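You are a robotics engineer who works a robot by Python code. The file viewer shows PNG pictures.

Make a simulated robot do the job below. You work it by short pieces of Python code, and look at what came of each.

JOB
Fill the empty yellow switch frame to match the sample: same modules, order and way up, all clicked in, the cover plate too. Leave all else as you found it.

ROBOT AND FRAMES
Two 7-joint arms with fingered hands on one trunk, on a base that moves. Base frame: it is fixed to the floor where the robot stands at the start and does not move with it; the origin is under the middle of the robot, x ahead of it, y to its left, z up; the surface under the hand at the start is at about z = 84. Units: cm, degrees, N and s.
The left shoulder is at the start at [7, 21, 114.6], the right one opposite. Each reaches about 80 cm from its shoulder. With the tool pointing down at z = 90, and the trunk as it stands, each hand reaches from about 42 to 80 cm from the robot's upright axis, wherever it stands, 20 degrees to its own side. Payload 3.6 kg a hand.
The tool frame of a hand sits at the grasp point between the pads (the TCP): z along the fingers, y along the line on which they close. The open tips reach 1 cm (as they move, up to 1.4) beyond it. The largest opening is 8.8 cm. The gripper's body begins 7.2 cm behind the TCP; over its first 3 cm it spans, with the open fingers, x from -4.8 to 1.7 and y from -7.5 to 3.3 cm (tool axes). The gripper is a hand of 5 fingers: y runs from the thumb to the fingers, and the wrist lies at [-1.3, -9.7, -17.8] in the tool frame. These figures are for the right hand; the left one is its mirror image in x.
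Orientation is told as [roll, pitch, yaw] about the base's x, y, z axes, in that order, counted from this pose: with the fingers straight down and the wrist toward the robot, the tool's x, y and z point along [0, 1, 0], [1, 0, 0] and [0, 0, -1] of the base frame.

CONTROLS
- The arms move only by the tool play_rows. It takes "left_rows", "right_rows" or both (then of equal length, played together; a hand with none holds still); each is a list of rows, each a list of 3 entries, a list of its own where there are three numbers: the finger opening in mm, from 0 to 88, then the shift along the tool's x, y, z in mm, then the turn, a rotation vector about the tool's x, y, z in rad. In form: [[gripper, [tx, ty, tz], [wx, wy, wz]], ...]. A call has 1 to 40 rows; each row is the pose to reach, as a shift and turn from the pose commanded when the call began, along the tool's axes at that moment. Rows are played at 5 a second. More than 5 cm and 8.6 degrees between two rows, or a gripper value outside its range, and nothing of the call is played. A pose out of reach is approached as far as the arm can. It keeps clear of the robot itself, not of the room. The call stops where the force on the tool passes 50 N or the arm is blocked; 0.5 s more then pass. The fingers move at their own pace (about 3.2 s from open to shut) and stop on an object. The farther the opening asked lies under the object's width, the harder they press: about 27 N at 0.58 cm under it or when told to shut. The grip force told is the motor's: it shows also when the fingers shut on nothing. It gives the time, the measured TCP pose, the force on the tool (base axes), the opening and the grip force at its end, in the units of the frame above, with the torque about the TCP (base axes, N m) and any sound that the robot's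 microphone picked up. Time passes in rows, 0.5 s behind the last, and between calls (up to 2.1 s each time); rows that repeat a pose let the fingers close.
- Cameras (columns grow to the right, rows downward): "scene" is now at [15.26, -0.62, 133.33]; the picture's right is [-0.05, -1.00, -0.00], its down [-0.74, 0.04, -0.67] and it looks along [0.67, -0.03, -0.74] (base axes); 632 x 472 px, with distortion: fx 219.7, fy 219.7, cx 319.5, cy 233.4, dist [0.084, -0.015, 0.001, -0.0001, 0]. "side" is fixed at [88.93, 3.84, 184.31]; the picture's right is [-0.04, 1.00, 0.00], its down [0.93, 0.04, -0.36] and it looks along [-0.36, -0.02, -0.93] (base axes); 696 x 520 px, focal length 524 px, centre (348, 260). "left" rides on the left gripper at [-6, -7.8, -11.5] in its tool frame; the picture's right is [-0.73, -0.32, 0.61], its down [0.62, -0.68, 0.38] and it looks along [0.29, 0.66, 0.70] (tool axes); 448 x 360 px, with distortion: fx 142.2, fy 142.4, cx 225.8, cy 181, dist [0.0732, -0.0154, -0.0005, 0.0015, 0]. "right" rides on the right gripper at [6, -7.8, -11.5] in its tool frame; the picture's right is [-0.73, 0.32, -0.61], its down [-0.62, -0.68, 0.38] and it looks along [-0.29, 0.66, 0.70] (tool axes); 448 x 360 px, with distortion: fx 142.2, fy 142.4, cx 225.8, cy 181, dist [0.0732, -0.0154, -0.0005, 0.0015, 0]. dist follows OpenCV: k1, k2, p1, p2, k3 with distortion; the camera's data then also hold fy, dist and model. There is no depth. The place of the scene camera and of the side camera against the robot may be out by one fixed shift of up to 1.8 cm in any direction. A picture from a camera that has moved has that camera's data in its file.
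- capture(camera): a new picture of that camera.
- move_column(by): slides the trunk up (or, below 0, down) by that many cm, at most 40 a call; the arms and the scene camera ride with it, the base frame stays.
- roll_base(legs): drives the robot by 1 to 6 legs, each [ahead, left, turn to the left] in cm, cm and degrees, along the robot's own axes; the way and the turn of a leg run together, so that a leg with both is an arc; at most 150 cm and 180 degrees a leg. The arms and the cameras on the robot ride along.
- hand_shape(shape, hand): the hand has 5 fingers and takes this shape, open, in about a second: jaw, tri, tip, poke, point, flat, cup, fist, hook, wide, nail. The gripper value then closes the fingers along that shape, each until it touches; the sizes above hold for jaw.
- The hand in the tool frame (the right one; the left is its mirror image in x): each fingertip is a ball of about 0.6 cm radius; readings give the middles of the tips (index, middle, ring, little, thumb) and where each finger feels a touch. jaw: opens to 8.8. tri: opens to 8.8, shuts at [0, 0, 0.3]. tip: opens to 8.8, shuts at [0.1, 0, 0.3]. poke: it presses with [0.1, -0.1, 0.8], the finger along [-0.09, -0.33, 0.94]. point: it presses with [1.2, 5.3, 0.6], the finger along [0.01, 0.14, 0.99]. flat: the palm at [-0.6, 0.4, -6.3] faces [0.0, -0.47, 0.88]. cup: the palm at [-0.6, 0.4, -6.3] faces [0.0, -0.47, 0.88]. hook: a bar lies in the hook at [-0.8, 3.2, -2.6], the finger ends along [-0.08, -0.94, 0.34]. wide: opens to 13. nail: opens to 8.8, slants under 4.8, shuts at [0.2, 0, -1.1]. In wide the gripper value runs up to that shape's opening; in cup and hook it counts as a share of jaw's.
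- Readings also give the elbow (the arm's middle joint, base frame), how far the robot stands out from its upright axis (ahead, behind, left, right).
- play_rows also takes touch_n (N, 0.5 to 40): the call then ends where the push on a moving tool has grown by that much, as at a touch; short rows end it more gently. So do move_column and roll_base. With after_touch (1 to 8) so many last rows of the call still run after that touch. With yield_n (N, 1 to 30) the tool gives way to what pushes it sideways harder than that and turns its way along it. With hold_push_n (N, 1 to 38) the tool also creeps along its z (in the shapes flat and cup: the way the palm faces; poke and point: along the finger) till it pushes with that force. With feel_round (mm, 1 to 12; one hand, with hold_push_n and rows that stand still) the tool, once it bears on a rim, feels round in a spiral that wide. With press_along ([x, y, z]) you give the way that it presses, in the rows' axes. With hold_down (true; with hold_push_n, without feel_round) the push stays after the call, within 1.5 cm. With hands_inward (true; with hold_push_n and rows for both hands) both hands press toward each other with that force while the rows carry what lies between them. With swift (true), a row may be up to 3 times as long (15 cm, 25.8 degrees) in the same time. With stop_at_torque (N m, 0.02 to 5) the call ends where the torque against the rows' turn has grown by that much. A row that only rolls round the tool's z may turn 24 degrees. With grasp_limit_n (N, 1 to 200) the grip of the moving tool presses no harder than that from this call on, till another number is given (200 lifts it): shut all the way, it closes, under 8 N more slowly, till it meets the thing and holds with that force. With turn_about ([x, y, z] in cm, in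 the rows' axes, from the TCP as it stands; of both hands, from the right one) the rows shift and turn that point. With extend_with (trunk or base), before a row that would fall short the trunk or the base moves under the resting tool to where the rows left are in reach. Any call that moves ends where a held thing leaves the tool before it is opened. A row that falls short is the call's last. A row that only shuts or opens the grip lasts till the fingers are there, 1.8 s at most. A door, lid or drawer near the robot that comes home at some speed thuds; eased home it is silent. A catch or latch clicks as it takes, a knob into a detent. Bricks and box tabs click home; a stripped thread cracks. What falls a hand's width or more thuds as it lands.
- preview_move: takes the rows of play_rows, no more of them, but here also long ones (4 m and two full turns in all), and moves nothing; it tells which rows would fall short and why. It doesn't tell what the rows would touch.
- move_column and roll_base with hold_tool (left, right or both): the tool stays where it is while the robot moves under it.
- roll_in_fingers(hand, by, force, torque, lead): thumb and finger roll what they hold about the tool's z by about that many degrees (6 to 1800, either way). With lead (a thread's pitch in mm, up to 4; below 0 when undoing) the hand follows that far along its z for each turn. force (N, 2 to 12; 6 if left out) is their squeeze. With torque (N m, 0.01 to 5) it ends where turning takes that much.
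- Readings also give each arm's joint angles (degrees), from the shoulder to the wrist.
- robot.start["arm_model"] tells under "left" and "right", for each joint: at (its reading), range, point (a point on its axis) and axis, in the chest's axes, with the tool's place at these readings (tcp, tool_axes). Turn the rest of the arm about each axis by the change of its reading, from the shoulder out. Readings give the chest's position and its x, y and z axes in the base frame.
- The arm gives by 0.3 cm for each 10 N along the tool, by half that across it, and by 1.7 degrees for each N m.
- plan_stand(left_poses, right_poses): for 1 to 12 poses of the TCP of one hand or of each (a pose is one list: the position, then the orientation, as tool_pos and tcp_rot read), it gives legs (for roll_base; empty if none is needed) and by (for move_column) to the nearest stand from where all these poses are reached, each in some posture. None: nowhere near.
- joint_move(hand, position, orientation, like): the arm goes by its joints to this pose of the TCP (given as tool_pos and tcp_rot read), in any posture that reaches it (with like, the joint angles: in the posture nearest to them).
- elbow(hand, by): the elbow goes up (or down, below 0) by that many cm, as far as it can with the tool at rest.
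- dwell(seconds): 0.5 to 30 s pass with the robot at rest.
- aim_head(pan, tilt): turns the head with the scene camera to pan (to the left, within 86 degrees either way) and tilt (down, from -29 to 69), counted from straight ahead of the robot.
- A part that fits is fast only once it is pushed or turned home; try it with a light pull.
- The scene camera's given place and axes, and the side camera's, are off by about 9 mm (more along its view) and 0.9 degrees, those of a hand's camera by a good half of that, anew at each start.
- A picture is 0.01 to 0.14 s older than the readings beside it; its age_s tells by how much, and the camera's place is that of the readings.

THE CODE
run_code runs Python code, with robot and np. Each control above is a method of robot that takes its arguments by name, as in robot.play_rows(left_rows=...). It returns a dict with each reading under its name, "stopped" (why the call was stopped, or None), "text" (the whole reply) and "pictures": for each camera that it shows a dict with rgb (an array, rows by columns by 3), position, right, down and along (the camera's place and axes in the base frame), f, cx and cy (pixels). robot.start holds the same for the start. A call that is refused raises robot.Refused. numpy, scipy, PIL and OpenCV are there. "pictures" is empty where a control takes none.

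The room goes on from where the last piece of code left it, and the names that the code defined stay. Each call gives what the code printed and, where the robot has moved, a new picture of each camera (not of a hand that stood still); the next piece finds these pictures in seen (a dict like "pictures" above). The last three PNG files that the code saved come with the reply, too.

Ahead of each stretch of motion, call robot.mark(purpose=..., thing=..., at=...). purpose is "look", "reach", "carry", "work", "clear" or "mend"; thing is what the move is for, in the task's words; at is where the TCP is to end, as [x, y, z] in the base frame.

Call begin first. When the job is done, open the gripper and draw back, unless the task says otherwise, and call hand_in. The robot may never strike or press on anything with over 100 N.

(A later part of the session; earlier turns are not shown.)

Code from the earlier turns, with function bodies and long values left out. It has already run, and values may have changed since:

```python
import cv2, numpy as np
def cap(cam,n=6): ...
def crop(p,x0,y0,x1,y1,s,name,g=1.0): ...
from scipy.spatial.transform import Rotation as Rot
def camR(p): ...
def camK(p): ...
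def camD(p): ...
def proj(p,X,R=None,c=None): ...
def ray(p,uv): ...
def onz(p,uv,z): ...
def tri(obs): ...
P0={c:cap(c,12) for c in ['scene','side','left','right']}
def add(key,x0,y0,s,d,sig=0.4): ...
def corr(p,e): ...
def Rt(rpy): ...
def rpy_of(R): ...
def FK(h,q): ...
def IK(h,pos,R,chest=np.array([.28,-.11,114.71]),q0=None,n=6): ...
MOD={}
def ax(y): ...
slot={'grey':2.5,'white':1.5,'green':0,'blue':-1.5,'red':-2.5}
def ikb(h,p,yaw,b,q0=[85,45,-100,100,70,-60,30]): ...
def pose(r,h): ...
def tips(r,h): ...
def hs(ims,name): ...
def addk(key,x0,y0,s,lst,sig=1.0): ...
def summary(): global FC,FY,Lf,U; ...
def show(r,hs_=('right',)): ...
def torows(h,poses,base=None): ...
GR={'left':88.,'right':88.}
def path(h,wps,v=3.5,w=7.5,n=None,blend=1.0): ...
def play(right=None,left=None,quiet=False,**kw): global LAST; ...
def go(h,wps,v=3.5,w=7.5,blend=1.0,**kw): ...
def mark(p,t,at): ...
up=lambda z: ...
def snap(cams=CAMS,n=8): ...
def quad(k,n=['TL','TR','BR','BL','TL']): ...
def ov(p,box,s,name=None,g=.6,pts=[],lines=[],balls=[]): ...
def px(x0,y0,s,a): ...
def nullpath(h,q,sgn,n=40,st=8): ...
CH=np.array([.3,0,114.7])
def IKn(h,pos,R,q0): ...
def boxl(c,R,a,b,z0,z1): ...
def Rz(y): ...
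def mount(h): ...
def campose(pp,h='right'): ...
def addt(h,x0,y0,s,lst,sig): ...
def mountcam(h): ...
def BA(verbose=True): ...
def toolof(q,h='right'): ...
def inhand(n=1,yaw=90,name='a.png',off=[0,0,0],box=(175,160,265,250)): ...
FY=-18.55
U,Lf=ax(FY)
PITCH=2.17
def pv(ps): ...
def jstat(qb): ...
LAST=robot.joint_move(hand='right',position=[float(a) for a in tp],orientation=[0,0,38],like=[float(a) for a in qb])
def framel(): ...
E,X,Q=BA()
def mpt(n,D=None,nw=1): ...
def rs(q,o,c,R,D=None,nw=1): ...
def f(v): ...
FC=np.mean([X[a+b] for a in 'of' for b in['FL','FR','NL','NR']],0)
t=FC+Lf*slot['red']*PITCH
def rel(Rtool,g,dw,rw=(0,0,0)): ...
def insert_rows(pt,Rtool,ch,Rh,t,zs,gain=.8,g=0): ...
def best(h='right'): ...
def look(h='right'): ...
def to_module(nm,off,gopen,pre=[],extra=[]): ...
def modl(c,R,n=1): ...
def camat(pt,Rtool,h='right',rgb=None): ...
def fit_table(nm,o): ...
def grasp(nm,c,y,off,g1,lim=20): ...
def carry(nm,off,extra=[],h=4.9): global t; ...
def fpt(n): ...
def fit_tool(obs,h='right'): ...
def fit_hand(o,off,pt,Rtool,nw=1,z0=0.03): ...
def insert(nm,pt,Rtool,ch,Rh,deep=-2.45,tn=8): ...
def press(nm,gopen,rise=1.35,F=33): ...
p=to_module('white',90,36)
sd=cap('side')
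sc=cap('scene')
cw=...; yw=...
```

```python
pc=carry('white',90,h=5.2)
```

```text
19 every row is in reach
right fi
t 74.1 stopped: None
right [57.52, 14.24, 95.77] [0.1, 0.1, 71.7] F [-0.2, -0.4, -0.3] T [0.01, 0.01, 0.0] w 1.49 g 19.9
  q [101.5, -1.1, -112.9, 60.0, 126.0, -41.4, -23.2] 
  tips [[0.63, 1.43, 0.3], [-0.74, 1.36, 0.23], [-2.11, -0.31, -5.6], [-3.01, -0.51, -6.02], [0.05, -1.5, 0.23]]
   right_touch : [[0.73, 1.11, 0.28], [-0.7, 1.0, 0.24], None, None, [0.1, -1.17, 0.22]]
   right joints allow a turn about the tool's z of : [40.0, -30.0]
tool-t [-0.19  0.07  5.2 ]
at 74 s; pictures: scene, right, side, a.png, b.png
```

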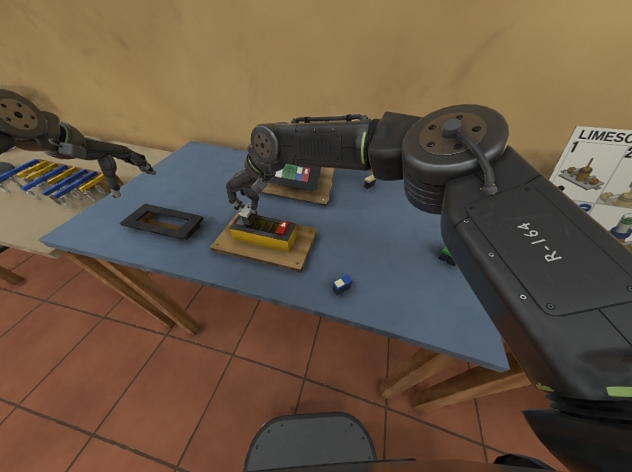

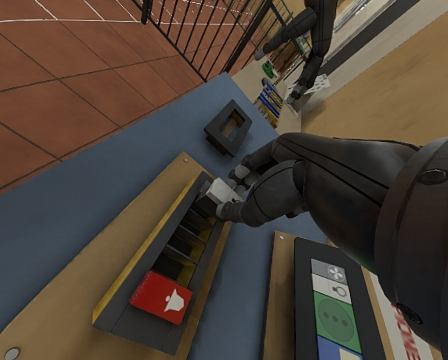

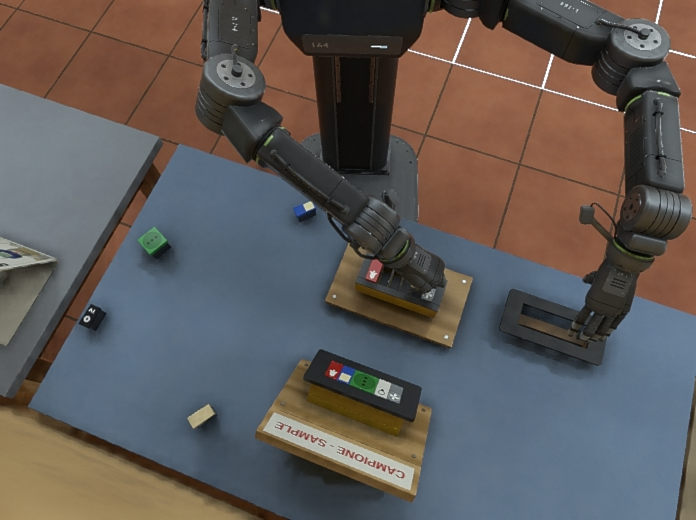

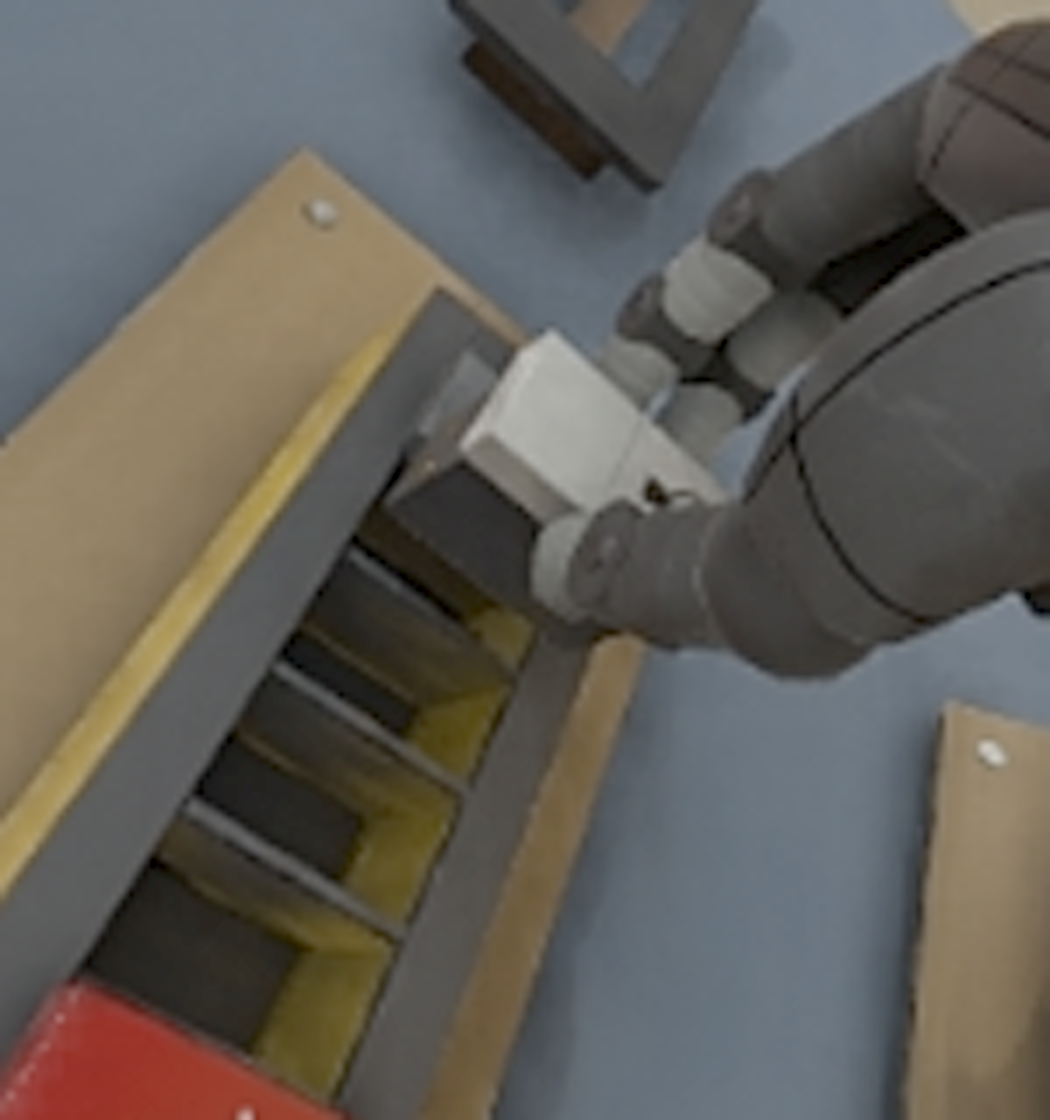

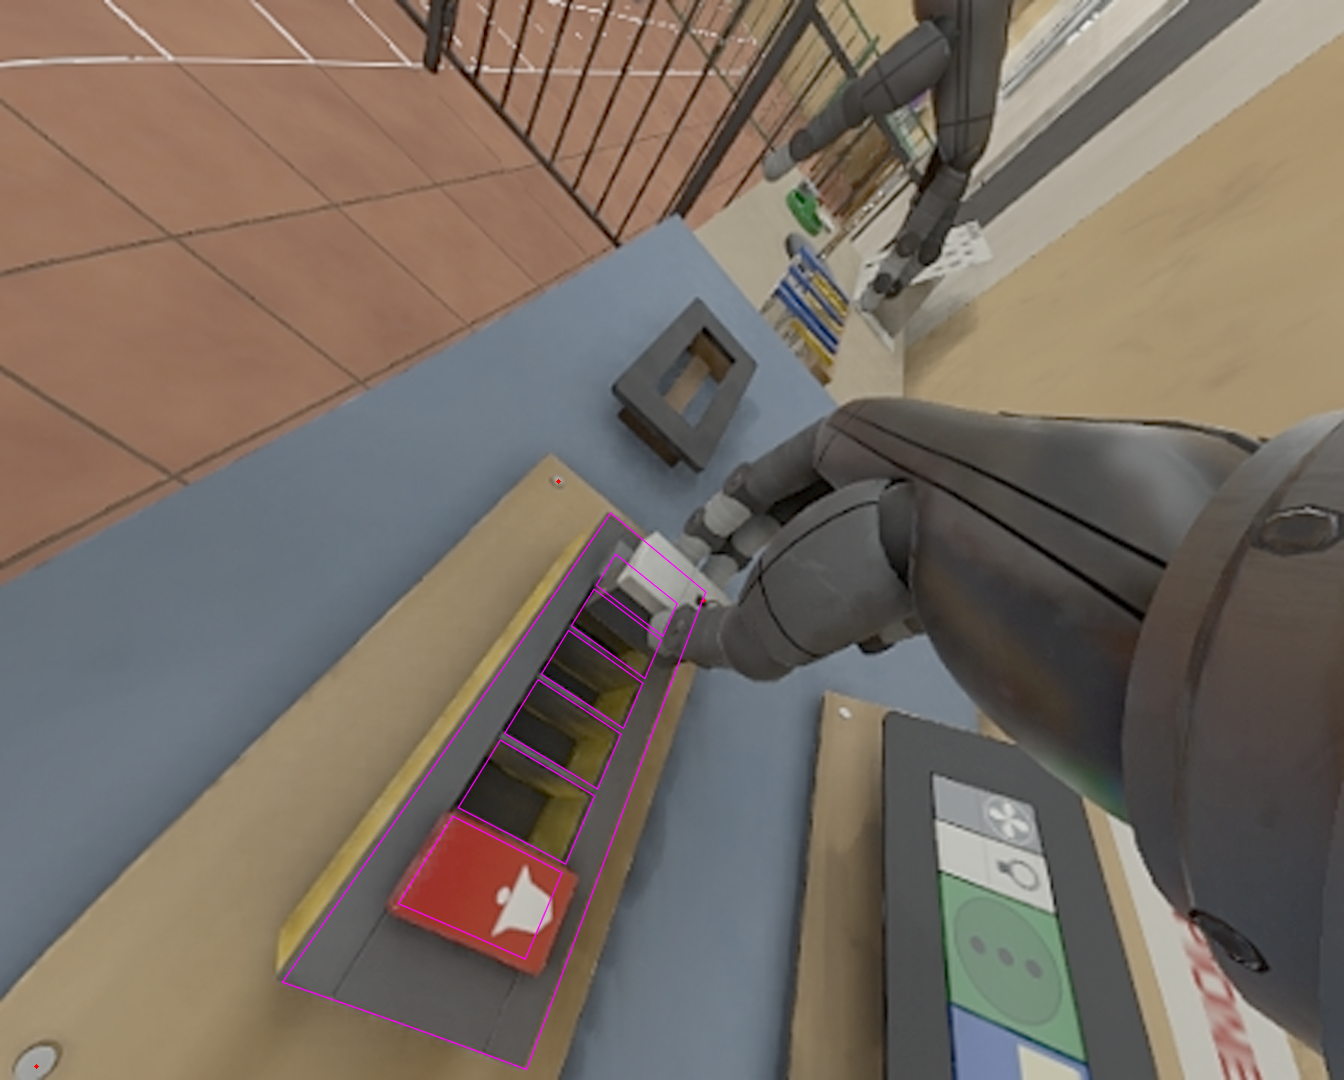

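```python
pt,Rtool=fit_tool([(140,130,7,dict(fNL=(440,286),sNL=(322,212),bNL=(305,145),mNL=(991,753),dN4=(348,545),dF4=(515,675),dN3=(276,660),dF3=(466,790),dN2=(189,800),dF2=(403,936))),(0,0,3,dict(sNR=(36,1061)))])
fit_hand((182,162,10,dict(tBL=(357,153),tBR=(282,316),lBR=(238,346),bBR=(134,421),bTR=(405,602),lBL=(313,187))),90,pt,Rtool,z0=-.03)
ch,Rh=fit_hand((140,130,7,dict(tBL=(550,328),tBR=(490,430),lBR=(459,450),bBR=(384,509),bTR=(561,648),lBL=(519,351))),90,pt,Rtool,z0=-.03)
def chk(nw=1):
    q=camat(pt,Rtool,rgb=pc['rgb'])
    hs([ov(q,(182,162,254,242),10,g=.5),ov(q,(182,162,254,242),10,g=.5,lines=modl(ch,Rh,nw)+framel())],'a.png')
chk()
```

```text
tool corr [ 0.05 -0.09  0.08  0.03 -0.11  0.08] res [ 0.01  0.08 -0.05 -0.06 -0.15 -0.15  0.36 -0.27 -0.37  0.75  0.49 -0.12 -0.21  0.43  0.25  0.14 -0.21  0.15  0.52 -0.51 -0.12 -0.21]
in hand [ 0.   -0.01 -0.06  0.11 -0.18 -2.56] rms 0.4140086664955845
top [-0.13 -0.07  5.35] bottom [-0.12 -0.08  1.79] rot [-0.24 -0.14  2.89]
in hand [ 0.03  0.   -0.02  0.75  0.94  1.51] rms 0.47679563269175707
top [-0.16 -0.06  5.3 ] bottom [-0.22 -0.11  1.75] rot [-0.9   0.95 -1.18]
at 74 s; pictures: a.png
```

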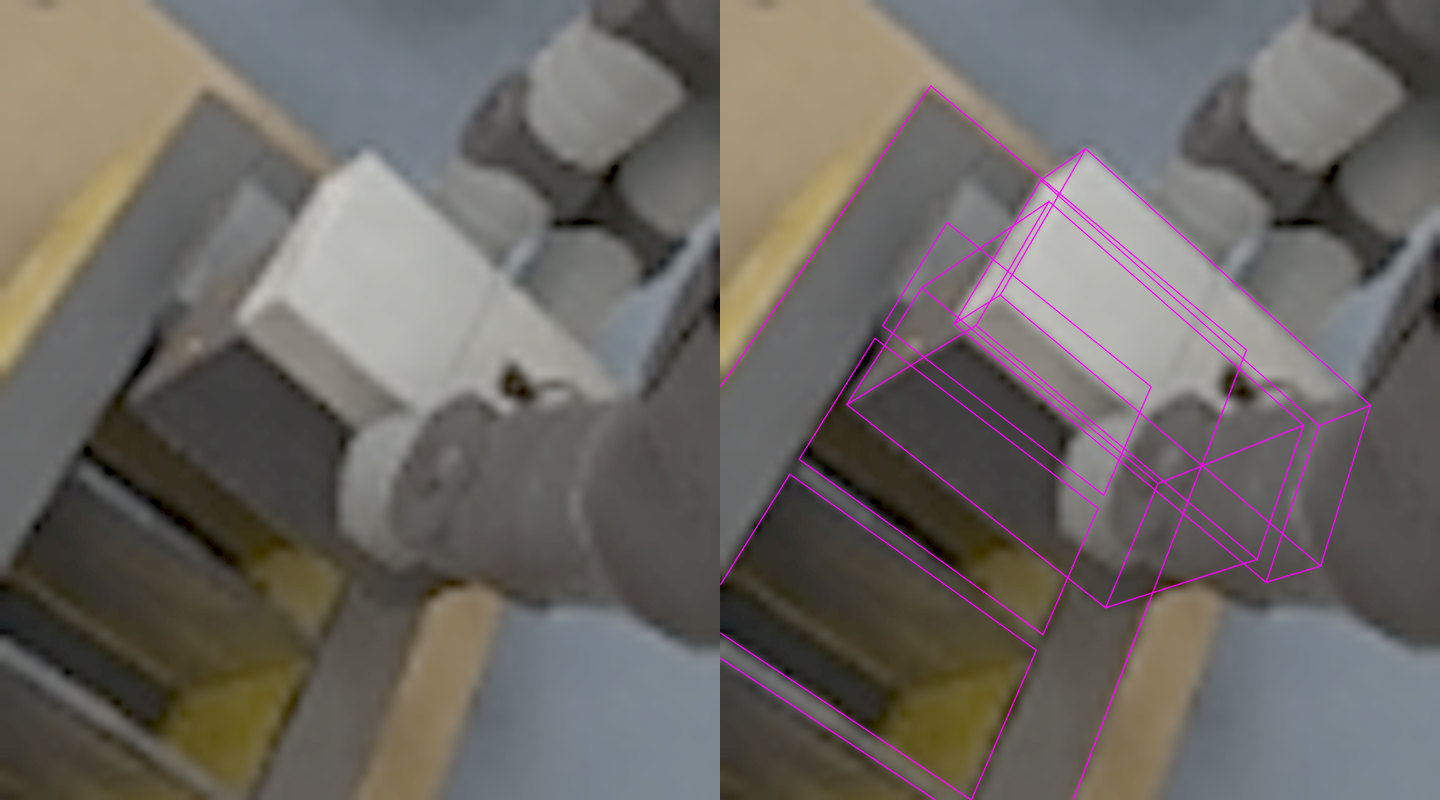

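```python
p=insert('white',pt,Rtool,ch,Rh,deep=-2.1)
if (best()[0]-t)[2]<2.5: p=press('white',27)
```

```text
t 77.4 stopped: stopped in row 12 (right hand): the force on the tool changed by as much as was asked; the commanded pose now lies on the row's line, as far along as the tool got
right [57.74, 14.31, 92.65] [-0.6, -0.7, 72.5] F [-0.8, -0.6, 2.5] T [-0.03, -0.03, -0.01] w 1.51 g 20.1
  q [95.7, -0.8, -110.1, 59.0, 119.9, -39.9, -24.0] 
  tips [[0.63, 1.43, 0.3], [-0.75, 1.42, 0.35], [-2.11, -0.31, -5.6], [-3.01, -0.51, -6.02], [0.0, -1.51, 0.2]]
   right_touch : [[0.7, 1.12, 0.24], [-0.71, 1.04, 0.25], None, None, [0.0, -1.11, 0.26]]
   right joints allow a turn about the tool's z of : [50.0, -30.0]
   stopped in row 12 (right hand) : the force on the tool changed by as much as was asked; the commanded pose now lies on the row's line, as far along as the tool got
tool-t [-0.    0.22  1.99]
over [0.01 0.07 3.21] 0.04 [0.8, 0.5, 0.0] None
t 84.6 stopped: stopped in row 16 (right hand): the force on the tool changed by as much as was asked; the commanded pose now lies on the row's line, as far along as the tool got
right [58.2, 14.26, 92.56] [-0.8, -1.9, 72.1] F [0.7, -1.3, 3.1] T [-0.03, 0.0, -0.02] w 0.25 g 2.4
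  q [94.6, 0.0, -108.4, 59.1, 117.8, -39.5, -23.6] 
  tips [[0.71, 0.3, 0.32], [-0.8, -0.01, 0.26], [-2.12, -0.46, -5.06], [-3.06, -0.53, -5.59], [0.06, -0.44, 0.01]]
   right_touch : [[0.5, 0.42, 0.76], None, None, None, None]
   right joints allow a turn about the tool's z of : [50.0, -30.0]
   heard : snap
   stopped in row 16 (right hand) : the force on the tool changed by as much as was asked; the commanded pose now lies on the row's line, as far along as the tool got
tool-t [0.45 0.11 1.89]
at 85 s; pictures: scene, right, side, a.png
```

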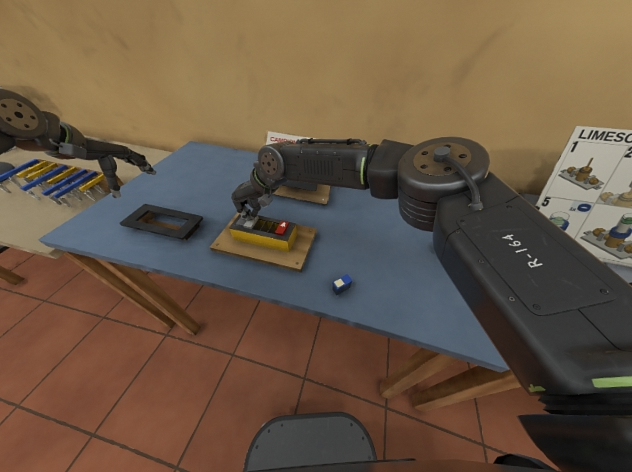

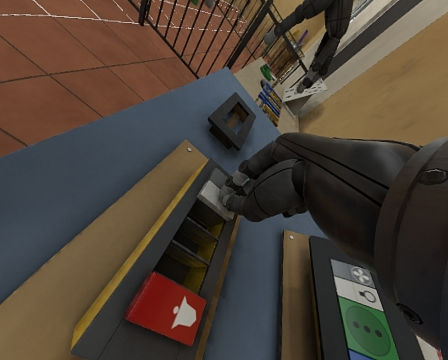

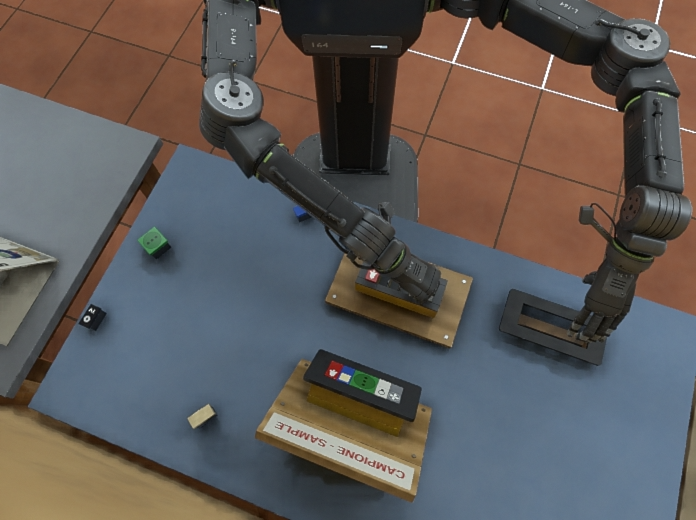

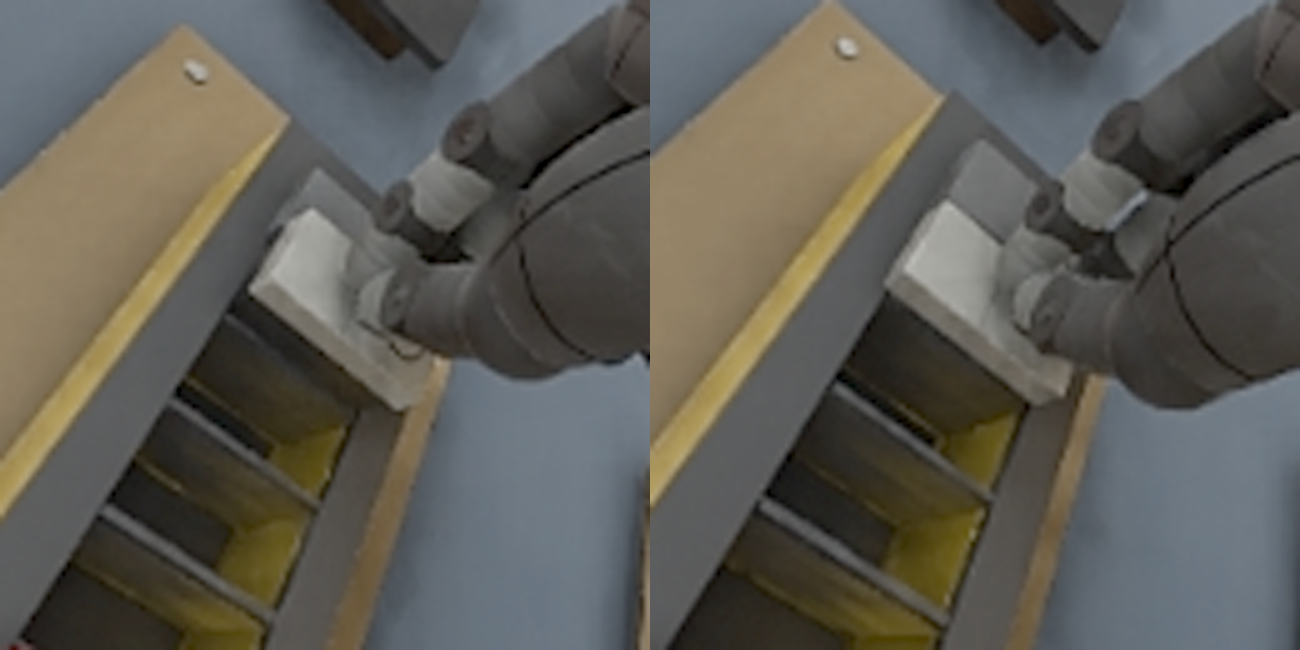

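```python
def iko(p,o,dz=0,h='right'):
    q0=[95,35,-110,90,90,-60,np.clip(50-o[2]*1.2,-160,160)]
    return IK(h,np.array(p)-up(dz),Rt(o),q0=q0,n=1)[0]
cgr=MOD['green'][0]
for roll in [-20,-15,-10,10,15,20]:
    print(roll,iko(cgr,[roll,0,135]),iko(cgr+up(4),[roll,0,135]),iko(FC+up(6),[roll,0,FY]))
    print('    ',iko(cgr,[roll,0,-135]),iko(FC+up(5),[roll,0,FY+180]))
```

```text
-20 (0.37, array([ 108.,   54., -147.,   64.,  159.,  -81., -159.])) (1.36, array([ 116.,   57., -147.,   70.,  156.,  -81., -154.])) (1.89, array([ 110.,  -23., -127.,   54.,   94.,  -81.,   84.]))
     (7.73, array([ 108.,   42., -147.,   77.,  116.,  -81.,  147.])) (3.27, array([  98.,   -8., -123.,   37.,  164.,  -81., -136.]))
-15 (0.83, array([ 108.,   52., -147.,   65.,  156.,  -81., -154.])) (1.91, array([ 116.,   55., -147.,   71.,  153.,  -81., -149.])) (0.27, array([ 108.,  -23., -125.,   52.,   92.,  -81.,   86.]))
     (6.58, array([ 109.,   41., -147.,   78.,  113.,  -81.,  151.])) (4.32, array([ 100.,   -9., -126.,   39.,  164.,  -81., -133.]))
-10 (1.4, array([ 109.,   51., -147.,   65.,  154.,  -81., -150.])) (2.56, array([ 116.,   54., -147.,   71.,  151.,  -81., -144.])) (0.01, array([ 110.,  -20., -125.,   58.,   92.,  -77.,   91.]))
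     (5.55, array([ 110.,   41., -147.,   80.,  110.,  -81.,  156.])) (5.44, array([ 101.,  -10., -128.,   40.,  164.,  -81., -129.]))
10 (4.66, array([ 108.,   45., -147.,   69.,  144.,  -81., -132.])) (6.05, array([ 114.,   47., -147.,   74.,  142.,  -81., -128.])) (0.0, array([ 110.,   -6., -117.,   79.,   76.,  -66.,  113.]))
     (3.29, array([ 112.,   40., -147.,   86.,   98.,  -81.,  172.])) (10.46, array([ 106.,  -14., -135.,   46.,  164.,  -81., -118.]))
15 (5.7, array([ 108.,   44., -147.,   70.,  142.,  -81., -128.])) (7.12, array([ 114.,   46., -147.,   75.,  141.,  -81., -124.])) (0.0, array([ 109.,   -2., -115.,   83.,   70.,  -64.,  118.]))
     (4.22, array([ 111.,   39., -147.,   84.,   96.,  -81.,  172.])) (11.83, array([ 107.,  -15., -137.,   48.,  164.,  -81., -115.]))
20 (6.83, array([ 107.,   42., -147.,   70.,  140.,  -81., -124.])) (8.28, array([ 113.,   44., -147.,   76.,  139.,  -81., -120.])) (0.0, array([ 106.,    1., -113.,   87.,   64.,  -63.,  122.]))
     (5.71, array([ 111.,   39., -147.,   83.,   95.,  -81.,  172.])) (13.24, array([ 108.,  -16., -138.,   50.,  164.,  -81., -113.]))
at 85 s; pictures: none, as the robot has not moved
```

```python
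for dz in [8,12,16]:
    for o in [[0,0,135],[-8,0,135],[0,-3,135],[0,3,135]]:
        print(dz,o,iko(cgr,o,dz),iko(cgr+up(4),o,dz),iko(FC+up(6),[o[0],o[1],FY],dz))
for b in [(5,0,0,5),(8,0,0,5),(8,0,0,0),(5,-5,0,5),(6,0,0,10),(4,0,0,10),(10,-5,0,5)]:
    print(b,ikb('right',cgr,135,b),ikb('right',cgr+up(4),135,b),ikb('right',FC+up(6),FY,b),ikb('right',MOD['blue'][0],117,b)[0])
print(IK('right',cgr,Rt([0,0,135]),n=10))
```

```text
8 [0, 0, 135] (1.32, array([  94.,   41., -147.,   53.,  155.,  -81., -149.])) (1.88, array([ 101.,   45., -147.,   60.,  152.,  -81., -145.])) (0.01, array([  99.,  -13., -120.,   67.,   73.,  -71.,  106.]))
8 [-8, 0, 135] (0.37, array([  93.,   43., -147.,   51.,  160.,  -81., -157.])) (0.81, array([ 101.,   47., -147.,   59.,  156.,  -81., -153.])) (0.01, array([  98.,  -19., -122.,   57.,   78.,  -75.,   97.]))
8 [0, -3, 135] (2.47, array([  94.,   42., -147.,   54.,  156.,  -81., -150.])) (3.02, array([ 101.,   45., -147.,   61.,  153.,  -81., -145.])) (0.01, array([  99.,  -13., -121.,   68.,   70.,  -71.,  109.]))
8 [0, 3, 135] (0.16, array([  94.,   40., -147.,   51.,  154.,  -81., -149.])) (0.73, array([ 102.,   44., -147.,   59.,  151.,  -81., -145.])) (0.01, array([  98.,  -12., -119.,   65.,   75.,  -70.,  103.]))
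12 [0, 0, 135] (1.18, array([  86.,   37., -147.,   44.,  159.,  -81., -153.])) (1.32, array([  94.,   41., -147.,   53.,  155.,  -81., -149.])) (0.01, array([  91.,  -13., -119.,   63.,   66.,  -71.,  106.]))
12 [-8, 0, 135] (0.36, array([  85.,   39., -147.,   43.,  164.,  -81., -161.])) (0.37, array([  93.,   43., -147.,   51.,  160.,  -81., -157.])) (0.01, array([  90.,  -19., -121.,   53.,   71.,  -75.,   97.]))
12 [0, -3, 135] (2.33, array([  87.,   38., -147.,   46.,  159.,  -81., -154.])) (2.47, array([  94.,   42., -147.,   54.,  156.,  -81., -150.])) (0.01, array([  91.,  -13., -120.,   65.,   63.,  -72.,  109.]))
12 [0, 3, 135] (0.13, array([  85.,   38., -144.,   43.,  155.,  -81., -152.])) (0.16, array([  94.,   40., -147.,   51.,  154.,  -81., -149.])) (0.01, array([  91.,  -12., -117.,   62.,   68.,  -70.,  103.]))
16 [0, 0, 135] (1.5, array([  78.,   34., -147.,   35.,  163.,  -81., -157.])) (1.18, array([  86.,   37., -147.,   44.,  159.,  -81., -153.])) (0.01, array([  83.,  -13., -116.,   58.,   58.,  -71.,  105.]))
16 [-8, 0, 135] (0.81, array([  77.,   37., -142.,   35.,  164.,  -81., -164.])) (0.36, array([  85.,   39., -147.,   43.,  164.,  -81., -161.])) (0.01, array([  82.,  -19., -117.,   48.,   62.,  -75.,   96.]))
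16 [0, -3, 135] (2.6, array([  79.,   35., -147.,   38.,  163.,  -81., -157.])) (2.33, array([  87.,   38., -147.,   46.,  159.,  -81., -154.])) (0.01, array([  83.,  -14., -117.,   60.,   55.,  -72.,  108.]))
16 [0, 3, 135] (0.41, array([  78.,   33., -147.,   33.,  162.,  -81., -157.])) (0.13, array([  85.,   38., -144.,   43.,  155.,  -81., -152.])) (0.01, array([  83.,  -13., -115.,   57.,   61.,  -70.,  102.]))
(5, 0, 0, 5) (0.03, array([ 102.,   53., -143.,   70.,  144.,  -81., -141.])) (0.95, array([ 111.,   55., -147.,   76.,  144.,  -81., -138.])) (0.01, array([ 110.,  -13., -123.,   81.,   80.,  -70.,  116.])) 0.0
(8, 0, 0, 5) (0.02, array([ 101.,   61., -135.,   79.,  135.,  -81., -135.])) (0.38, array([ 114.,   60., -147.,   83.,  139.,  -81., -135.])) (0.01, array([ 113.,  -13., -123.,   88.,   81.,  -70.,  122.])) 0.0
(8, 0, 0, 0) (0.87, array([ 116.,   61., -147.,   84.,  138.,  -81., -134.])) (2.98, array([ 122.,   63., -147.,   90.,  136.,  -81., -128.])) (0.01, array([ 121.,  -13., -122.,   89.,   89.,  -70.,  118.])) 0.0
(5, -5, 0, 5) (0.01, array([  95.,   55., -127.,   77.,  134.,  -80., -129.])) (0.02, array([ 107.,   55., -137.,   81.,  140.,  -81., -129.])) (0.01, array([ 105.,  -20., -120.,   69.,   80.,  -74.,  111.])) 0.0
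(6, 0, 0, 10) (0.01, array([  86.,   56., -125.,   66.,  134.,  -81., -140.])) (0.02, array([  98.,   56., -136.,   72.,  139.,  -81., -139.])) (0.01, array([ 102.,  -13., -124.,   81.,   72.,  -71.,  120.])) 0.0
(4, 0, 0, 10) (0.03, array([  89.,   49., -133.,   59.,  142.,  -81., -144.])) (0.04, array([ 100.,   50., -144.,   65.,  147.,  -81., -144.])) (0.01, array([ 100.,  -13., -123.,   76.,   72.,  -71.,  116.])) 0.0
(10, -5, 0, 5) (0.01, array([  96.,   65., -125.,   91.,  128.,  -78., -124.])) (0.01, array([ 106.,   66., -131.,   94.,  130.,  -81., -121.])) (0.01, array([ 111.,  -21., -120.,   80.,   83.,  -74.,  121.])) 0.0
[(2.84, array([ 109.,   48., -147.,   67.,  149.,  -81., -140.])), (3.45, array([111.,   9., 147.,  71.,  37.,  81.,  -2.])), (2.83, array([ 109.,   48., -147.,   67.,  -31.,   81.,   40.])), (16.53, array([-66., 136.,   6.,  62., 164., -81., 172.])), (4.19, array([ 110.,    8.,  144.,   73., -139.,  -81.,  172.])), (2.84, array([ 109.,   48., -147.,   67.,  149.,  -81., -140.])), (1.93, array([ -66.,  141.,   15.,   65.,  164.,  -81., -150.])), (4.19, array([ 110.,    8.,  144.,   73., -139.,  -81.,  172.])), (7.2, array([ -66.,  147.,   -9.,   64., -164.,  -81., -171.])), (4.19, array([ 110.,    8.,  144.,   73., -139.,  -81.,  172.]))]
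at 85 s; pictures: none, as the robot has not moved
```

```python
for dz in [8,10,12]:
    for o in [[-6,4,135],[-8,4,135],[-5,5,135],[0,6,135]]:
        print(dz,o,iko(cgr,o,dz),iko(cgr+up(3),o,dz),iko(FC+up(6),[o[0],o[1],FY],dz))
print(onz(corr(sc,E['scene']),[[388,395],[415,408],[310,412],[375,450]],0))
print(iko([63.3,40.3,87],[0,0,FY],10,'left'),iko(FC+up(1),[0,0,FY],10,'left'))
```

```text
8 [-6, 4, 135] (0.03, array([  88.,   49., -127.,   55.,  140.,  -81., -147.])) (0.04, array([  97.,   49., -135.,   59.,  144.,  -81., -146.])) (0.01, array([  98.,  -17., -121.,   57.,   81.,  -73.,   95.]))
8 [-8, 4, 135] (0.02, array([  87.,   51., -123.,   56.,  138.,  -81., -147.])) (0.03, array([  95.,   51., -132.,   60.,  142.,  -81., -147.])) (0.01, array([  97.,  -18., -121.,   54.,   82.,  -75.,   93.]))
8 [-5, 5, 135] (0.02, array([  88.,   50., -124.,   57.,  137.,  -81., -144.])) (0.03, array([  96.,   50., -132.,   60.,  141.,  -81., -144.])) (0.01, array([  98.,  -16., -120.,   58.,   81.,  -73.,   95.]))
8 [0, 6, 135] (0.02, array([  90.,   47., -130.,   56.,  138.,  -81., -141.])) (0.03, array([  98.,   47., -138.,   60.,  142.,  -81., -141.])) (0.01, array([  98.,  -12., -118.,   63.,   78.,  -70.,  100.]))
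10 [-6, 4, 135] (0.02, array([  83.,   48., -123.,   52.,  138.,  -81., -148.])) (0.03, array([  91.,   49., -130.,   57.,  141.,  -81., -147.])) (0.01, array([  94.,  -17., -120.,   55.,   77.,  -73.,   95.]))
10 [-8, 4, 135] (0.02, array([  82.,   50., -119.,   53.,  136.,  -81., -148.])) (0.02, array([  89.,   51., -126.,   58.,  139.,  -81., -147.])) (0.01, array([  94.,  -18., -120.,   53.,   78.,  -75.,   93.]))
10 [-5, 5, 135] (0.02, array([  82.,   49., -120.,   53.,  134.,  -81., -145.])) (0.02, array([  90.,   50., -127.,   58.,  138.,  -81., -144.])) (0.01, array([  94.,  -16., -119.,   56.,   77.,  -73.,   95.]))
10 [0, 6, 135] (0.02, array([  85.,   46., -125.,   53.,  135.,  -81., -142.])) (0.03, array([  92.,   47., -132.,   57.,  139.,  -81., -141.])) (0.01, array([  94.,  -12., -117.,   61.,   75.,  -70.,  100.]))
12 [-6, 4, 135] (0.02, array([  79.,   46., -120.,   48.,  137.,  -81., -149.])) (0.03, array([  86.,   49., -125.,   54.,  139.,  -81., -147.])) (0.01, array([  90.,  -17., -119.,   54.,   73.,  -73.,   95.]))
12 [-8, 4, 135] (0.02, array([  77.,   48., -115.,   49.,  135.,  -81., -150.])) (0.02, array([  84.,   50., -121.,   55.,  137.,  -81., -148.])) (0.01, array([  90.,  -19., -119.,   51.,   74.,  -75.,   93.]))
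12 [-5, 5, 135] (0.02, array([  78.,   47., -117.,   50.,  134.,  -81., -147.])) (0.02, array([  85.,   49., -122.,   55.,  135.,  -81., -145.])) (0.01, array([  90.,  -16., -118.,   54.,   74.,  -73.,   95.]))
12 [0, 6, 135] (0.02, array([  80.,   44., -122.,   49.,  134.,  -81., -143.])) (0.02, array([  87.,   46., -128.,   54.,  136.,  -81., -142.])) (0.01, array([  91.,  -12., -116.,   60.,   71.,  -70.,  100.]))
[[ 28.2  -37.18   0.  ]
 [ 23.21 -48.34   0.  ]
 [ 23.88   0.45   0.  ]
 [ 10.83 -26.57   0.  ]]
(0.0, array([ 55.,  47., -63.,  50.,  89., -42., -28.])) (0.0, array([ 70.,  40., -91.,  97.,  44., -53.,  54.]))
at 85 s; pictures: none, as the robot has not moved
```

```python
hs([ov(P0['side'],(0,220,120,360),6),ov(P0['scene'],(480,110,632,270),5)],'a.png')
print(tri([(Q['side0'],np.array([55.,260])),(Q['scene0'],np.array([575.,126]))]))
print(tri([(Q['side0'],np.array([10.,346])),(Q['scene0'],np.array([500.,206]))]))
print(onz(Q['scene0'],[[517,245],[631,262]],84.3))
for qq in ([83,48,-123,52,138,-81,-148],[91,49,-130,57,141,-81,-147]):
    p_,R_,pts=FK('right',qq); print(np.array(pts)[3:]+CH+up(10),'cam',p_+CH+up(10)+R_@[6,-7.8,-11.5])
p_,R_,pts=FK('right',[86.5, 40.9, -103.8, 47.9, 136.9, -79.0, -98.7]); print('at white',np.array(pts)[3:]+CH)
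```

```text
(array([ 58.67, -47.91, 111.87]), [array([-28.7, -24.4]), array([-42.4,  11.2])])
(array([ 70.08, -66.22,  82.53]), [array([-2.8, -1.4]), array([-2.2,  0.4])])
[[ 52.06 -59.62  84.3 ]
 [ 45.65 -83.61  84.3 ]]
[[ 29.05 -42.12 120.49]
 [ 37.46 -44.96 116.44]
 [ 54.19 -45.28 105.86]
 [ 52.35 -42.86 101.27]] cam [ 48.54 -48.99  98.78]
[[ 28.9  -42.64 123.3 ]
 [ 37.51 -45.18 119.46]
 [ 54.39 -44.98 109.12]
 [ 52.55 -42.59 104.52]] cam [ 48.83 -48.76 102.01]
at white [[ 32.02 -38.9  112.58]
 [ 41.44 -40.75 110.83]
 [ 60.58 -38.67 106.19]
 [ 60.23 -35.37 101.8 ]]
at 85 s; pictures: a.png
```

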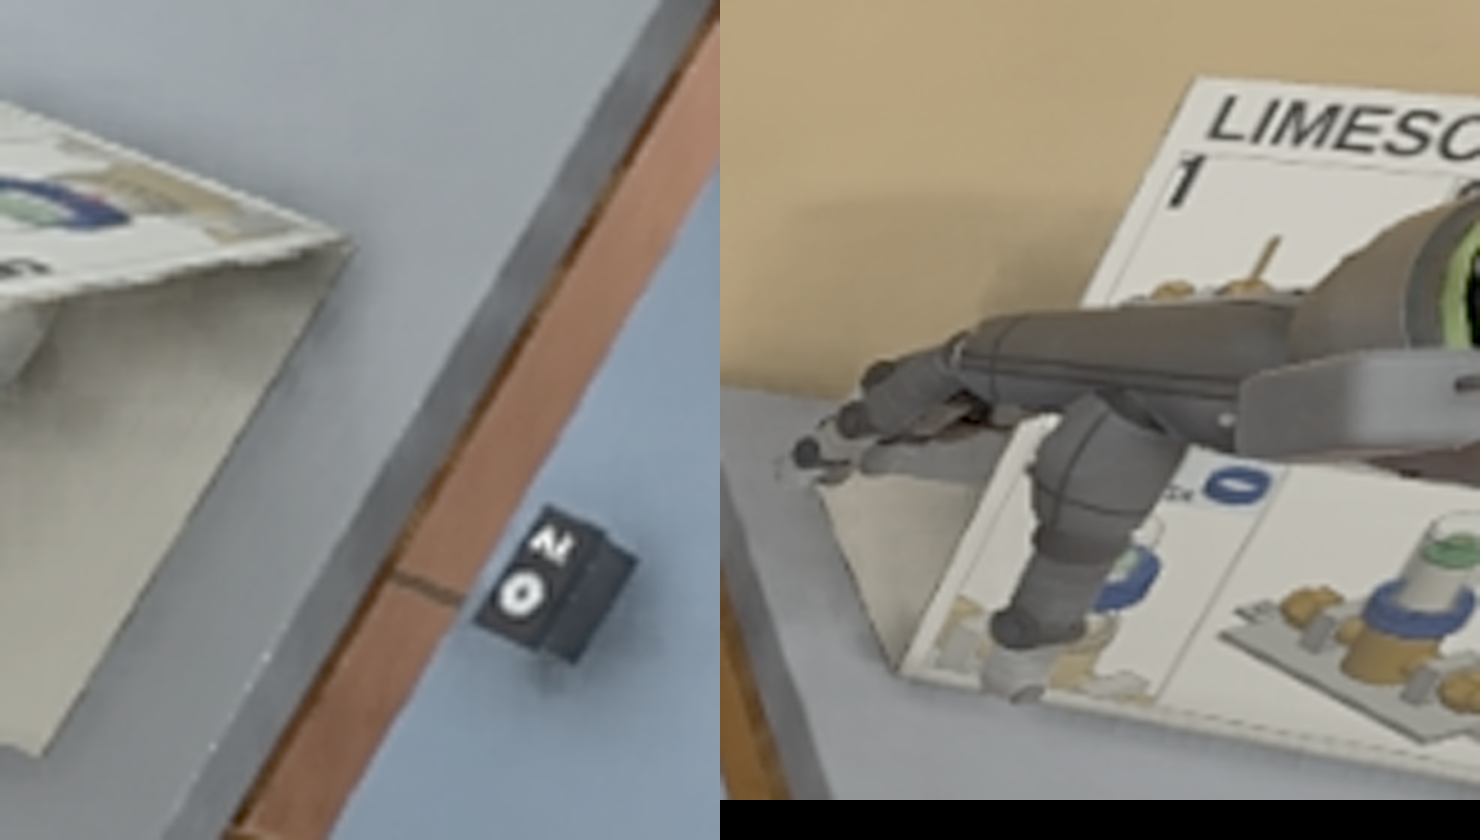

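```python
LEAN=[-6,4]
MOD['green']=(MOD['green'][0],135.)
mark('clear','white module',best()[0]+up(10))
LAST=robot.move_column(by=10); show(LAST,('right','left')); look()
def to_module(nm,off,gopen,wps=[],dry=False,hover=3):
    c,y=MOD[nm]; t=FC+Lf*slot[nm]*PITCH; o=[*LEAN,y+off]; of=[*LEAN,FY+off]
    ps=path('right',wps+[(c+up(7),[*LEAN,y+off-8],gopen),(c+up(hover),o,gopen)],blend=1.2)
    rest=[(c,o,gopen),(c+up(2),o,gopen),(c+up(9)+[1,6,0],[*LEAN,y+off+(FY-y)*.25],gopen),(t+up(7),of,gopen),(t+up(1),of,gopen)]
    s_=robot.preview_move(right_rows=torows('right',ps+rest,best()))['text']; print(len(ps),s_[:260]); assert 'every' in s_
    if dry: return
    mark('reach',nm+' module',c)
    play(right=torows('right',ps,best()))
    p=look(); nw=2 if nm=='green' else 1; q=camat(*best(),rgb=p['rgb'])
    hs([ov(q,(172,170,244,250),10),ov(q,(172,170,244,250),10,lines=modl(c,Rz(y),nw))],'a.png'); return p
p=to_module('green',0,60)
```

```text
t 86.5 stopped: None
right [58.3, 14.24, 102.36] [-0.9, -1.7, 72.2] F [-1.2, -0.1, -0.3] T [-0.06, -0.02, 0.02] w 0.0 g 3.3
  q [94.2, 0.0, -108.3, 59.1, 117.2, -39.4, -23.5] 
  tips [[0.72, 0.34, 0.37], [-0.73, 0.07, 0.38], [-2.06, -0.54, -5.16], [-2.97, -0.59, -5.6], [0.0, -0.29, 0.06]]
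left [63.17, 40.5, 109.84] [-0.3, -0.1, -18.1] F [-0.5, 1.0, 0.7] T [0.0, 0.0, -0.01] w 8.79 g 0.1
  q [94.3, 60.2, -90.9, 69.2, 97.7, -56.8, -10.8] 
  tips [[-0.49, 4.89, 0.24], [0.85, 5.03, 0.27], [2.29, 5.0, -0.01], [3.63, 4.83, -1.5], [0.07, -5.02, 0.11]]
19 every row is in reach
right fingertips at the last pose, as now bent (base frame): [[57.2, 11.6, 91.2], [56.5, 10.3, 91.4], [56.0, 9.6, 97.2], [55.7, 8.8, 97.6], [56.4, 11.2, 91.7]]
t 91.5 stopped: None
right [48.74, -39.11, 90.86] [-6.2, 4.0, 134.9] F [-0.2, -0.1, -0.8] T [0.01, 0.02, -0.02] w 6.06 g 0.1
  q [91.8, 49.9, -130.6, 57.9, 141.8, -80.3, -146.7] 
  tips [[0.71, 3.6, 0.29], [-0.79, 3.52, 0.32], [-2.1, -0.53, -4.62], [-3.05, -0.69, -5.23], [-0.03, -3.63, 0.28]]
   right joints allow a turn about the tool's z of : [100.0, -10.0]
at 92 s; pictures: scene, right, left, side, a.png
```

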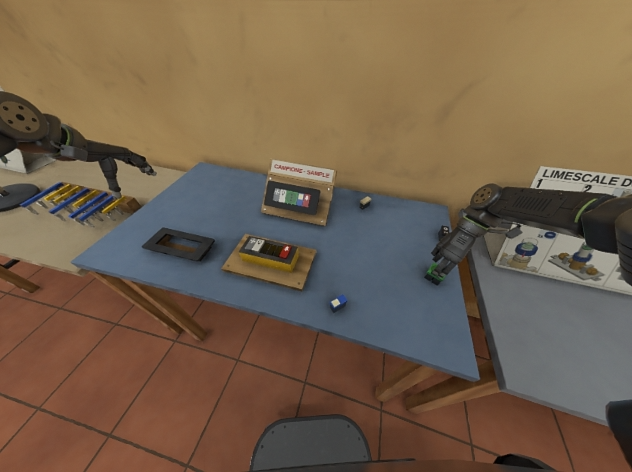

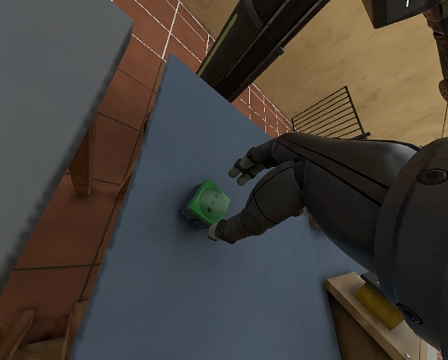

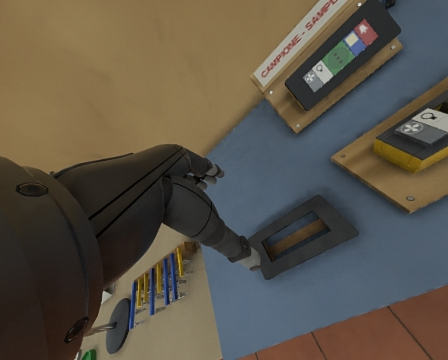

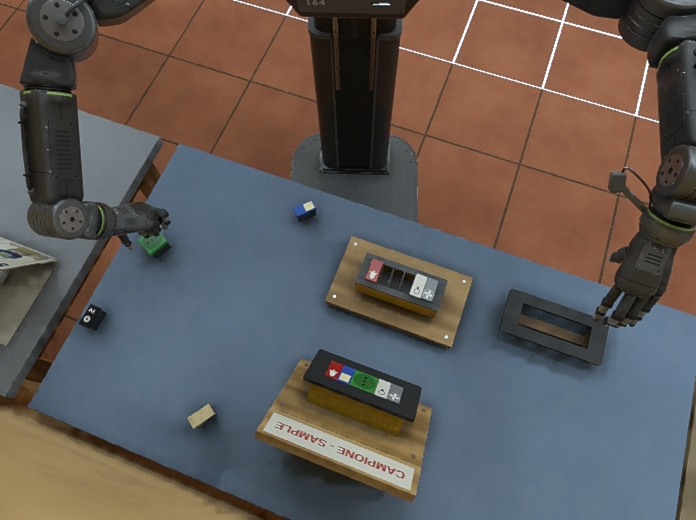

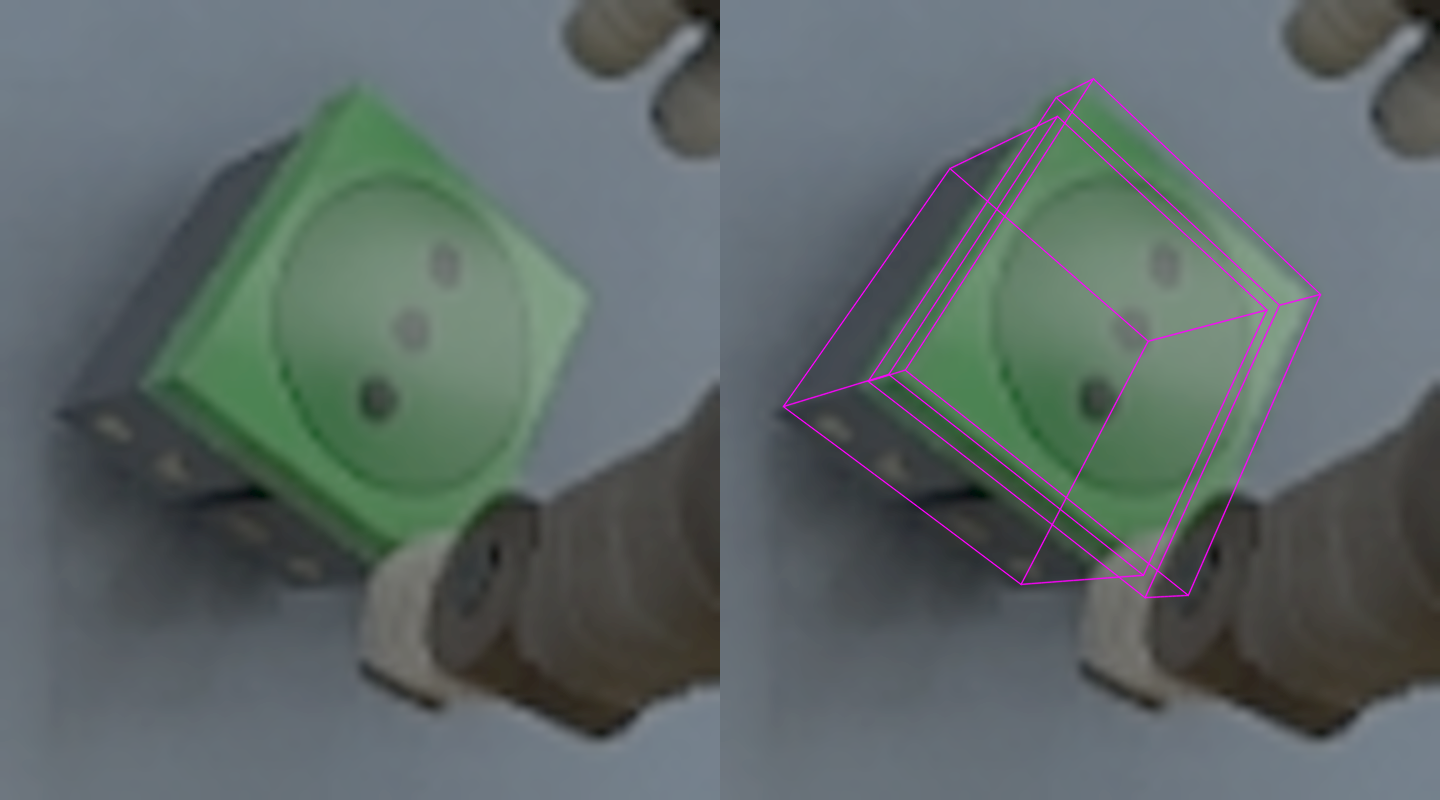

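```python
cq,yq=fit_table('green',(172,170,10,dict(tTL=(362,82),tTR=(594,294),tBL=(176,375),lBL=(138,386),bBL=(54,411),bTL=(221,169),bBR=(293,587))))
def grasp(nm,c,y,off,g1,lim=20):
    pt,Rtool=best(); Rg=Rt([*LEAN,y+off]); rw=Rot.from_matrix(Rg@Rtool.T).as_rotvec(); tg=c-up(.36)-Rg@[0,0,.32]; d=tg-pt
    mark('reach',nm+' module',tg)
    rows=[rel(Rtool,g,d*[a,a,b],rw*a) for a,b,g in [(.5,.15,GR['right']),(.9,.45,GR['right']),(1,.75,g1),(1,.93,g1),(1,1,g1),(1,1,g1),(1,1,0),(1,1,0)]]
    play(right=rows,grasp_limit_n=lim); p=look(); pt,Rtool=best(); print('tool-tg',pt-tg)
    q=camat(pt,Rtool,rgb=p['rgb'])
    hs([ov(q,(182,162,254,242),10),ov(q,(182,162,254,242),10,lines=modl(c,Rz(y),2 if nm=='green' else 1))],'a.png'); return p
pg=grasp('green',cq,yq,0,56)
```

```text
fit [ 48.79 -39.16  87.78 135.42] was [ 48.78 -39.05  87.8 ] 135.0 rms 0.2858062494233116 tool [ 48.75 -39.18  90.85]
t 94.8 stopped: None
right [48.74, -38.98, 87.8] [-5.8, 3.6, 135.5] F [1.1, 0.1, 0.0] T [0.0, 0.02, 0.0] w 3.36 g 19.9
  q [84.9, 48.4, -125.3, 53.4, 139.5, -80.5, -148.3] 
  tips [[0.79, 2.3, 0.34], [-0.55, 2.45, 0.29], [-2.08, -0.63, -5.23], [-2.96, -0.62, -5.71], [0.04, -2.65, 0.14]]
   left_mean force : [-0.14, 0.11, -0.2]
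   right_mean force : [-0.09, -0.05, 0.28]
   right_touch : [[0.76, 1.94, 0.39], [-0.56, 2.05, 0.29], None, None, [0.05, -2.4, 0.16]]
   right joints allow a turn about the tool's z of : [100.0, -30.0]
tool-tg [-0.07  0.13  0.08]
at 95 s; pictures: scene, right, side, a.png
```

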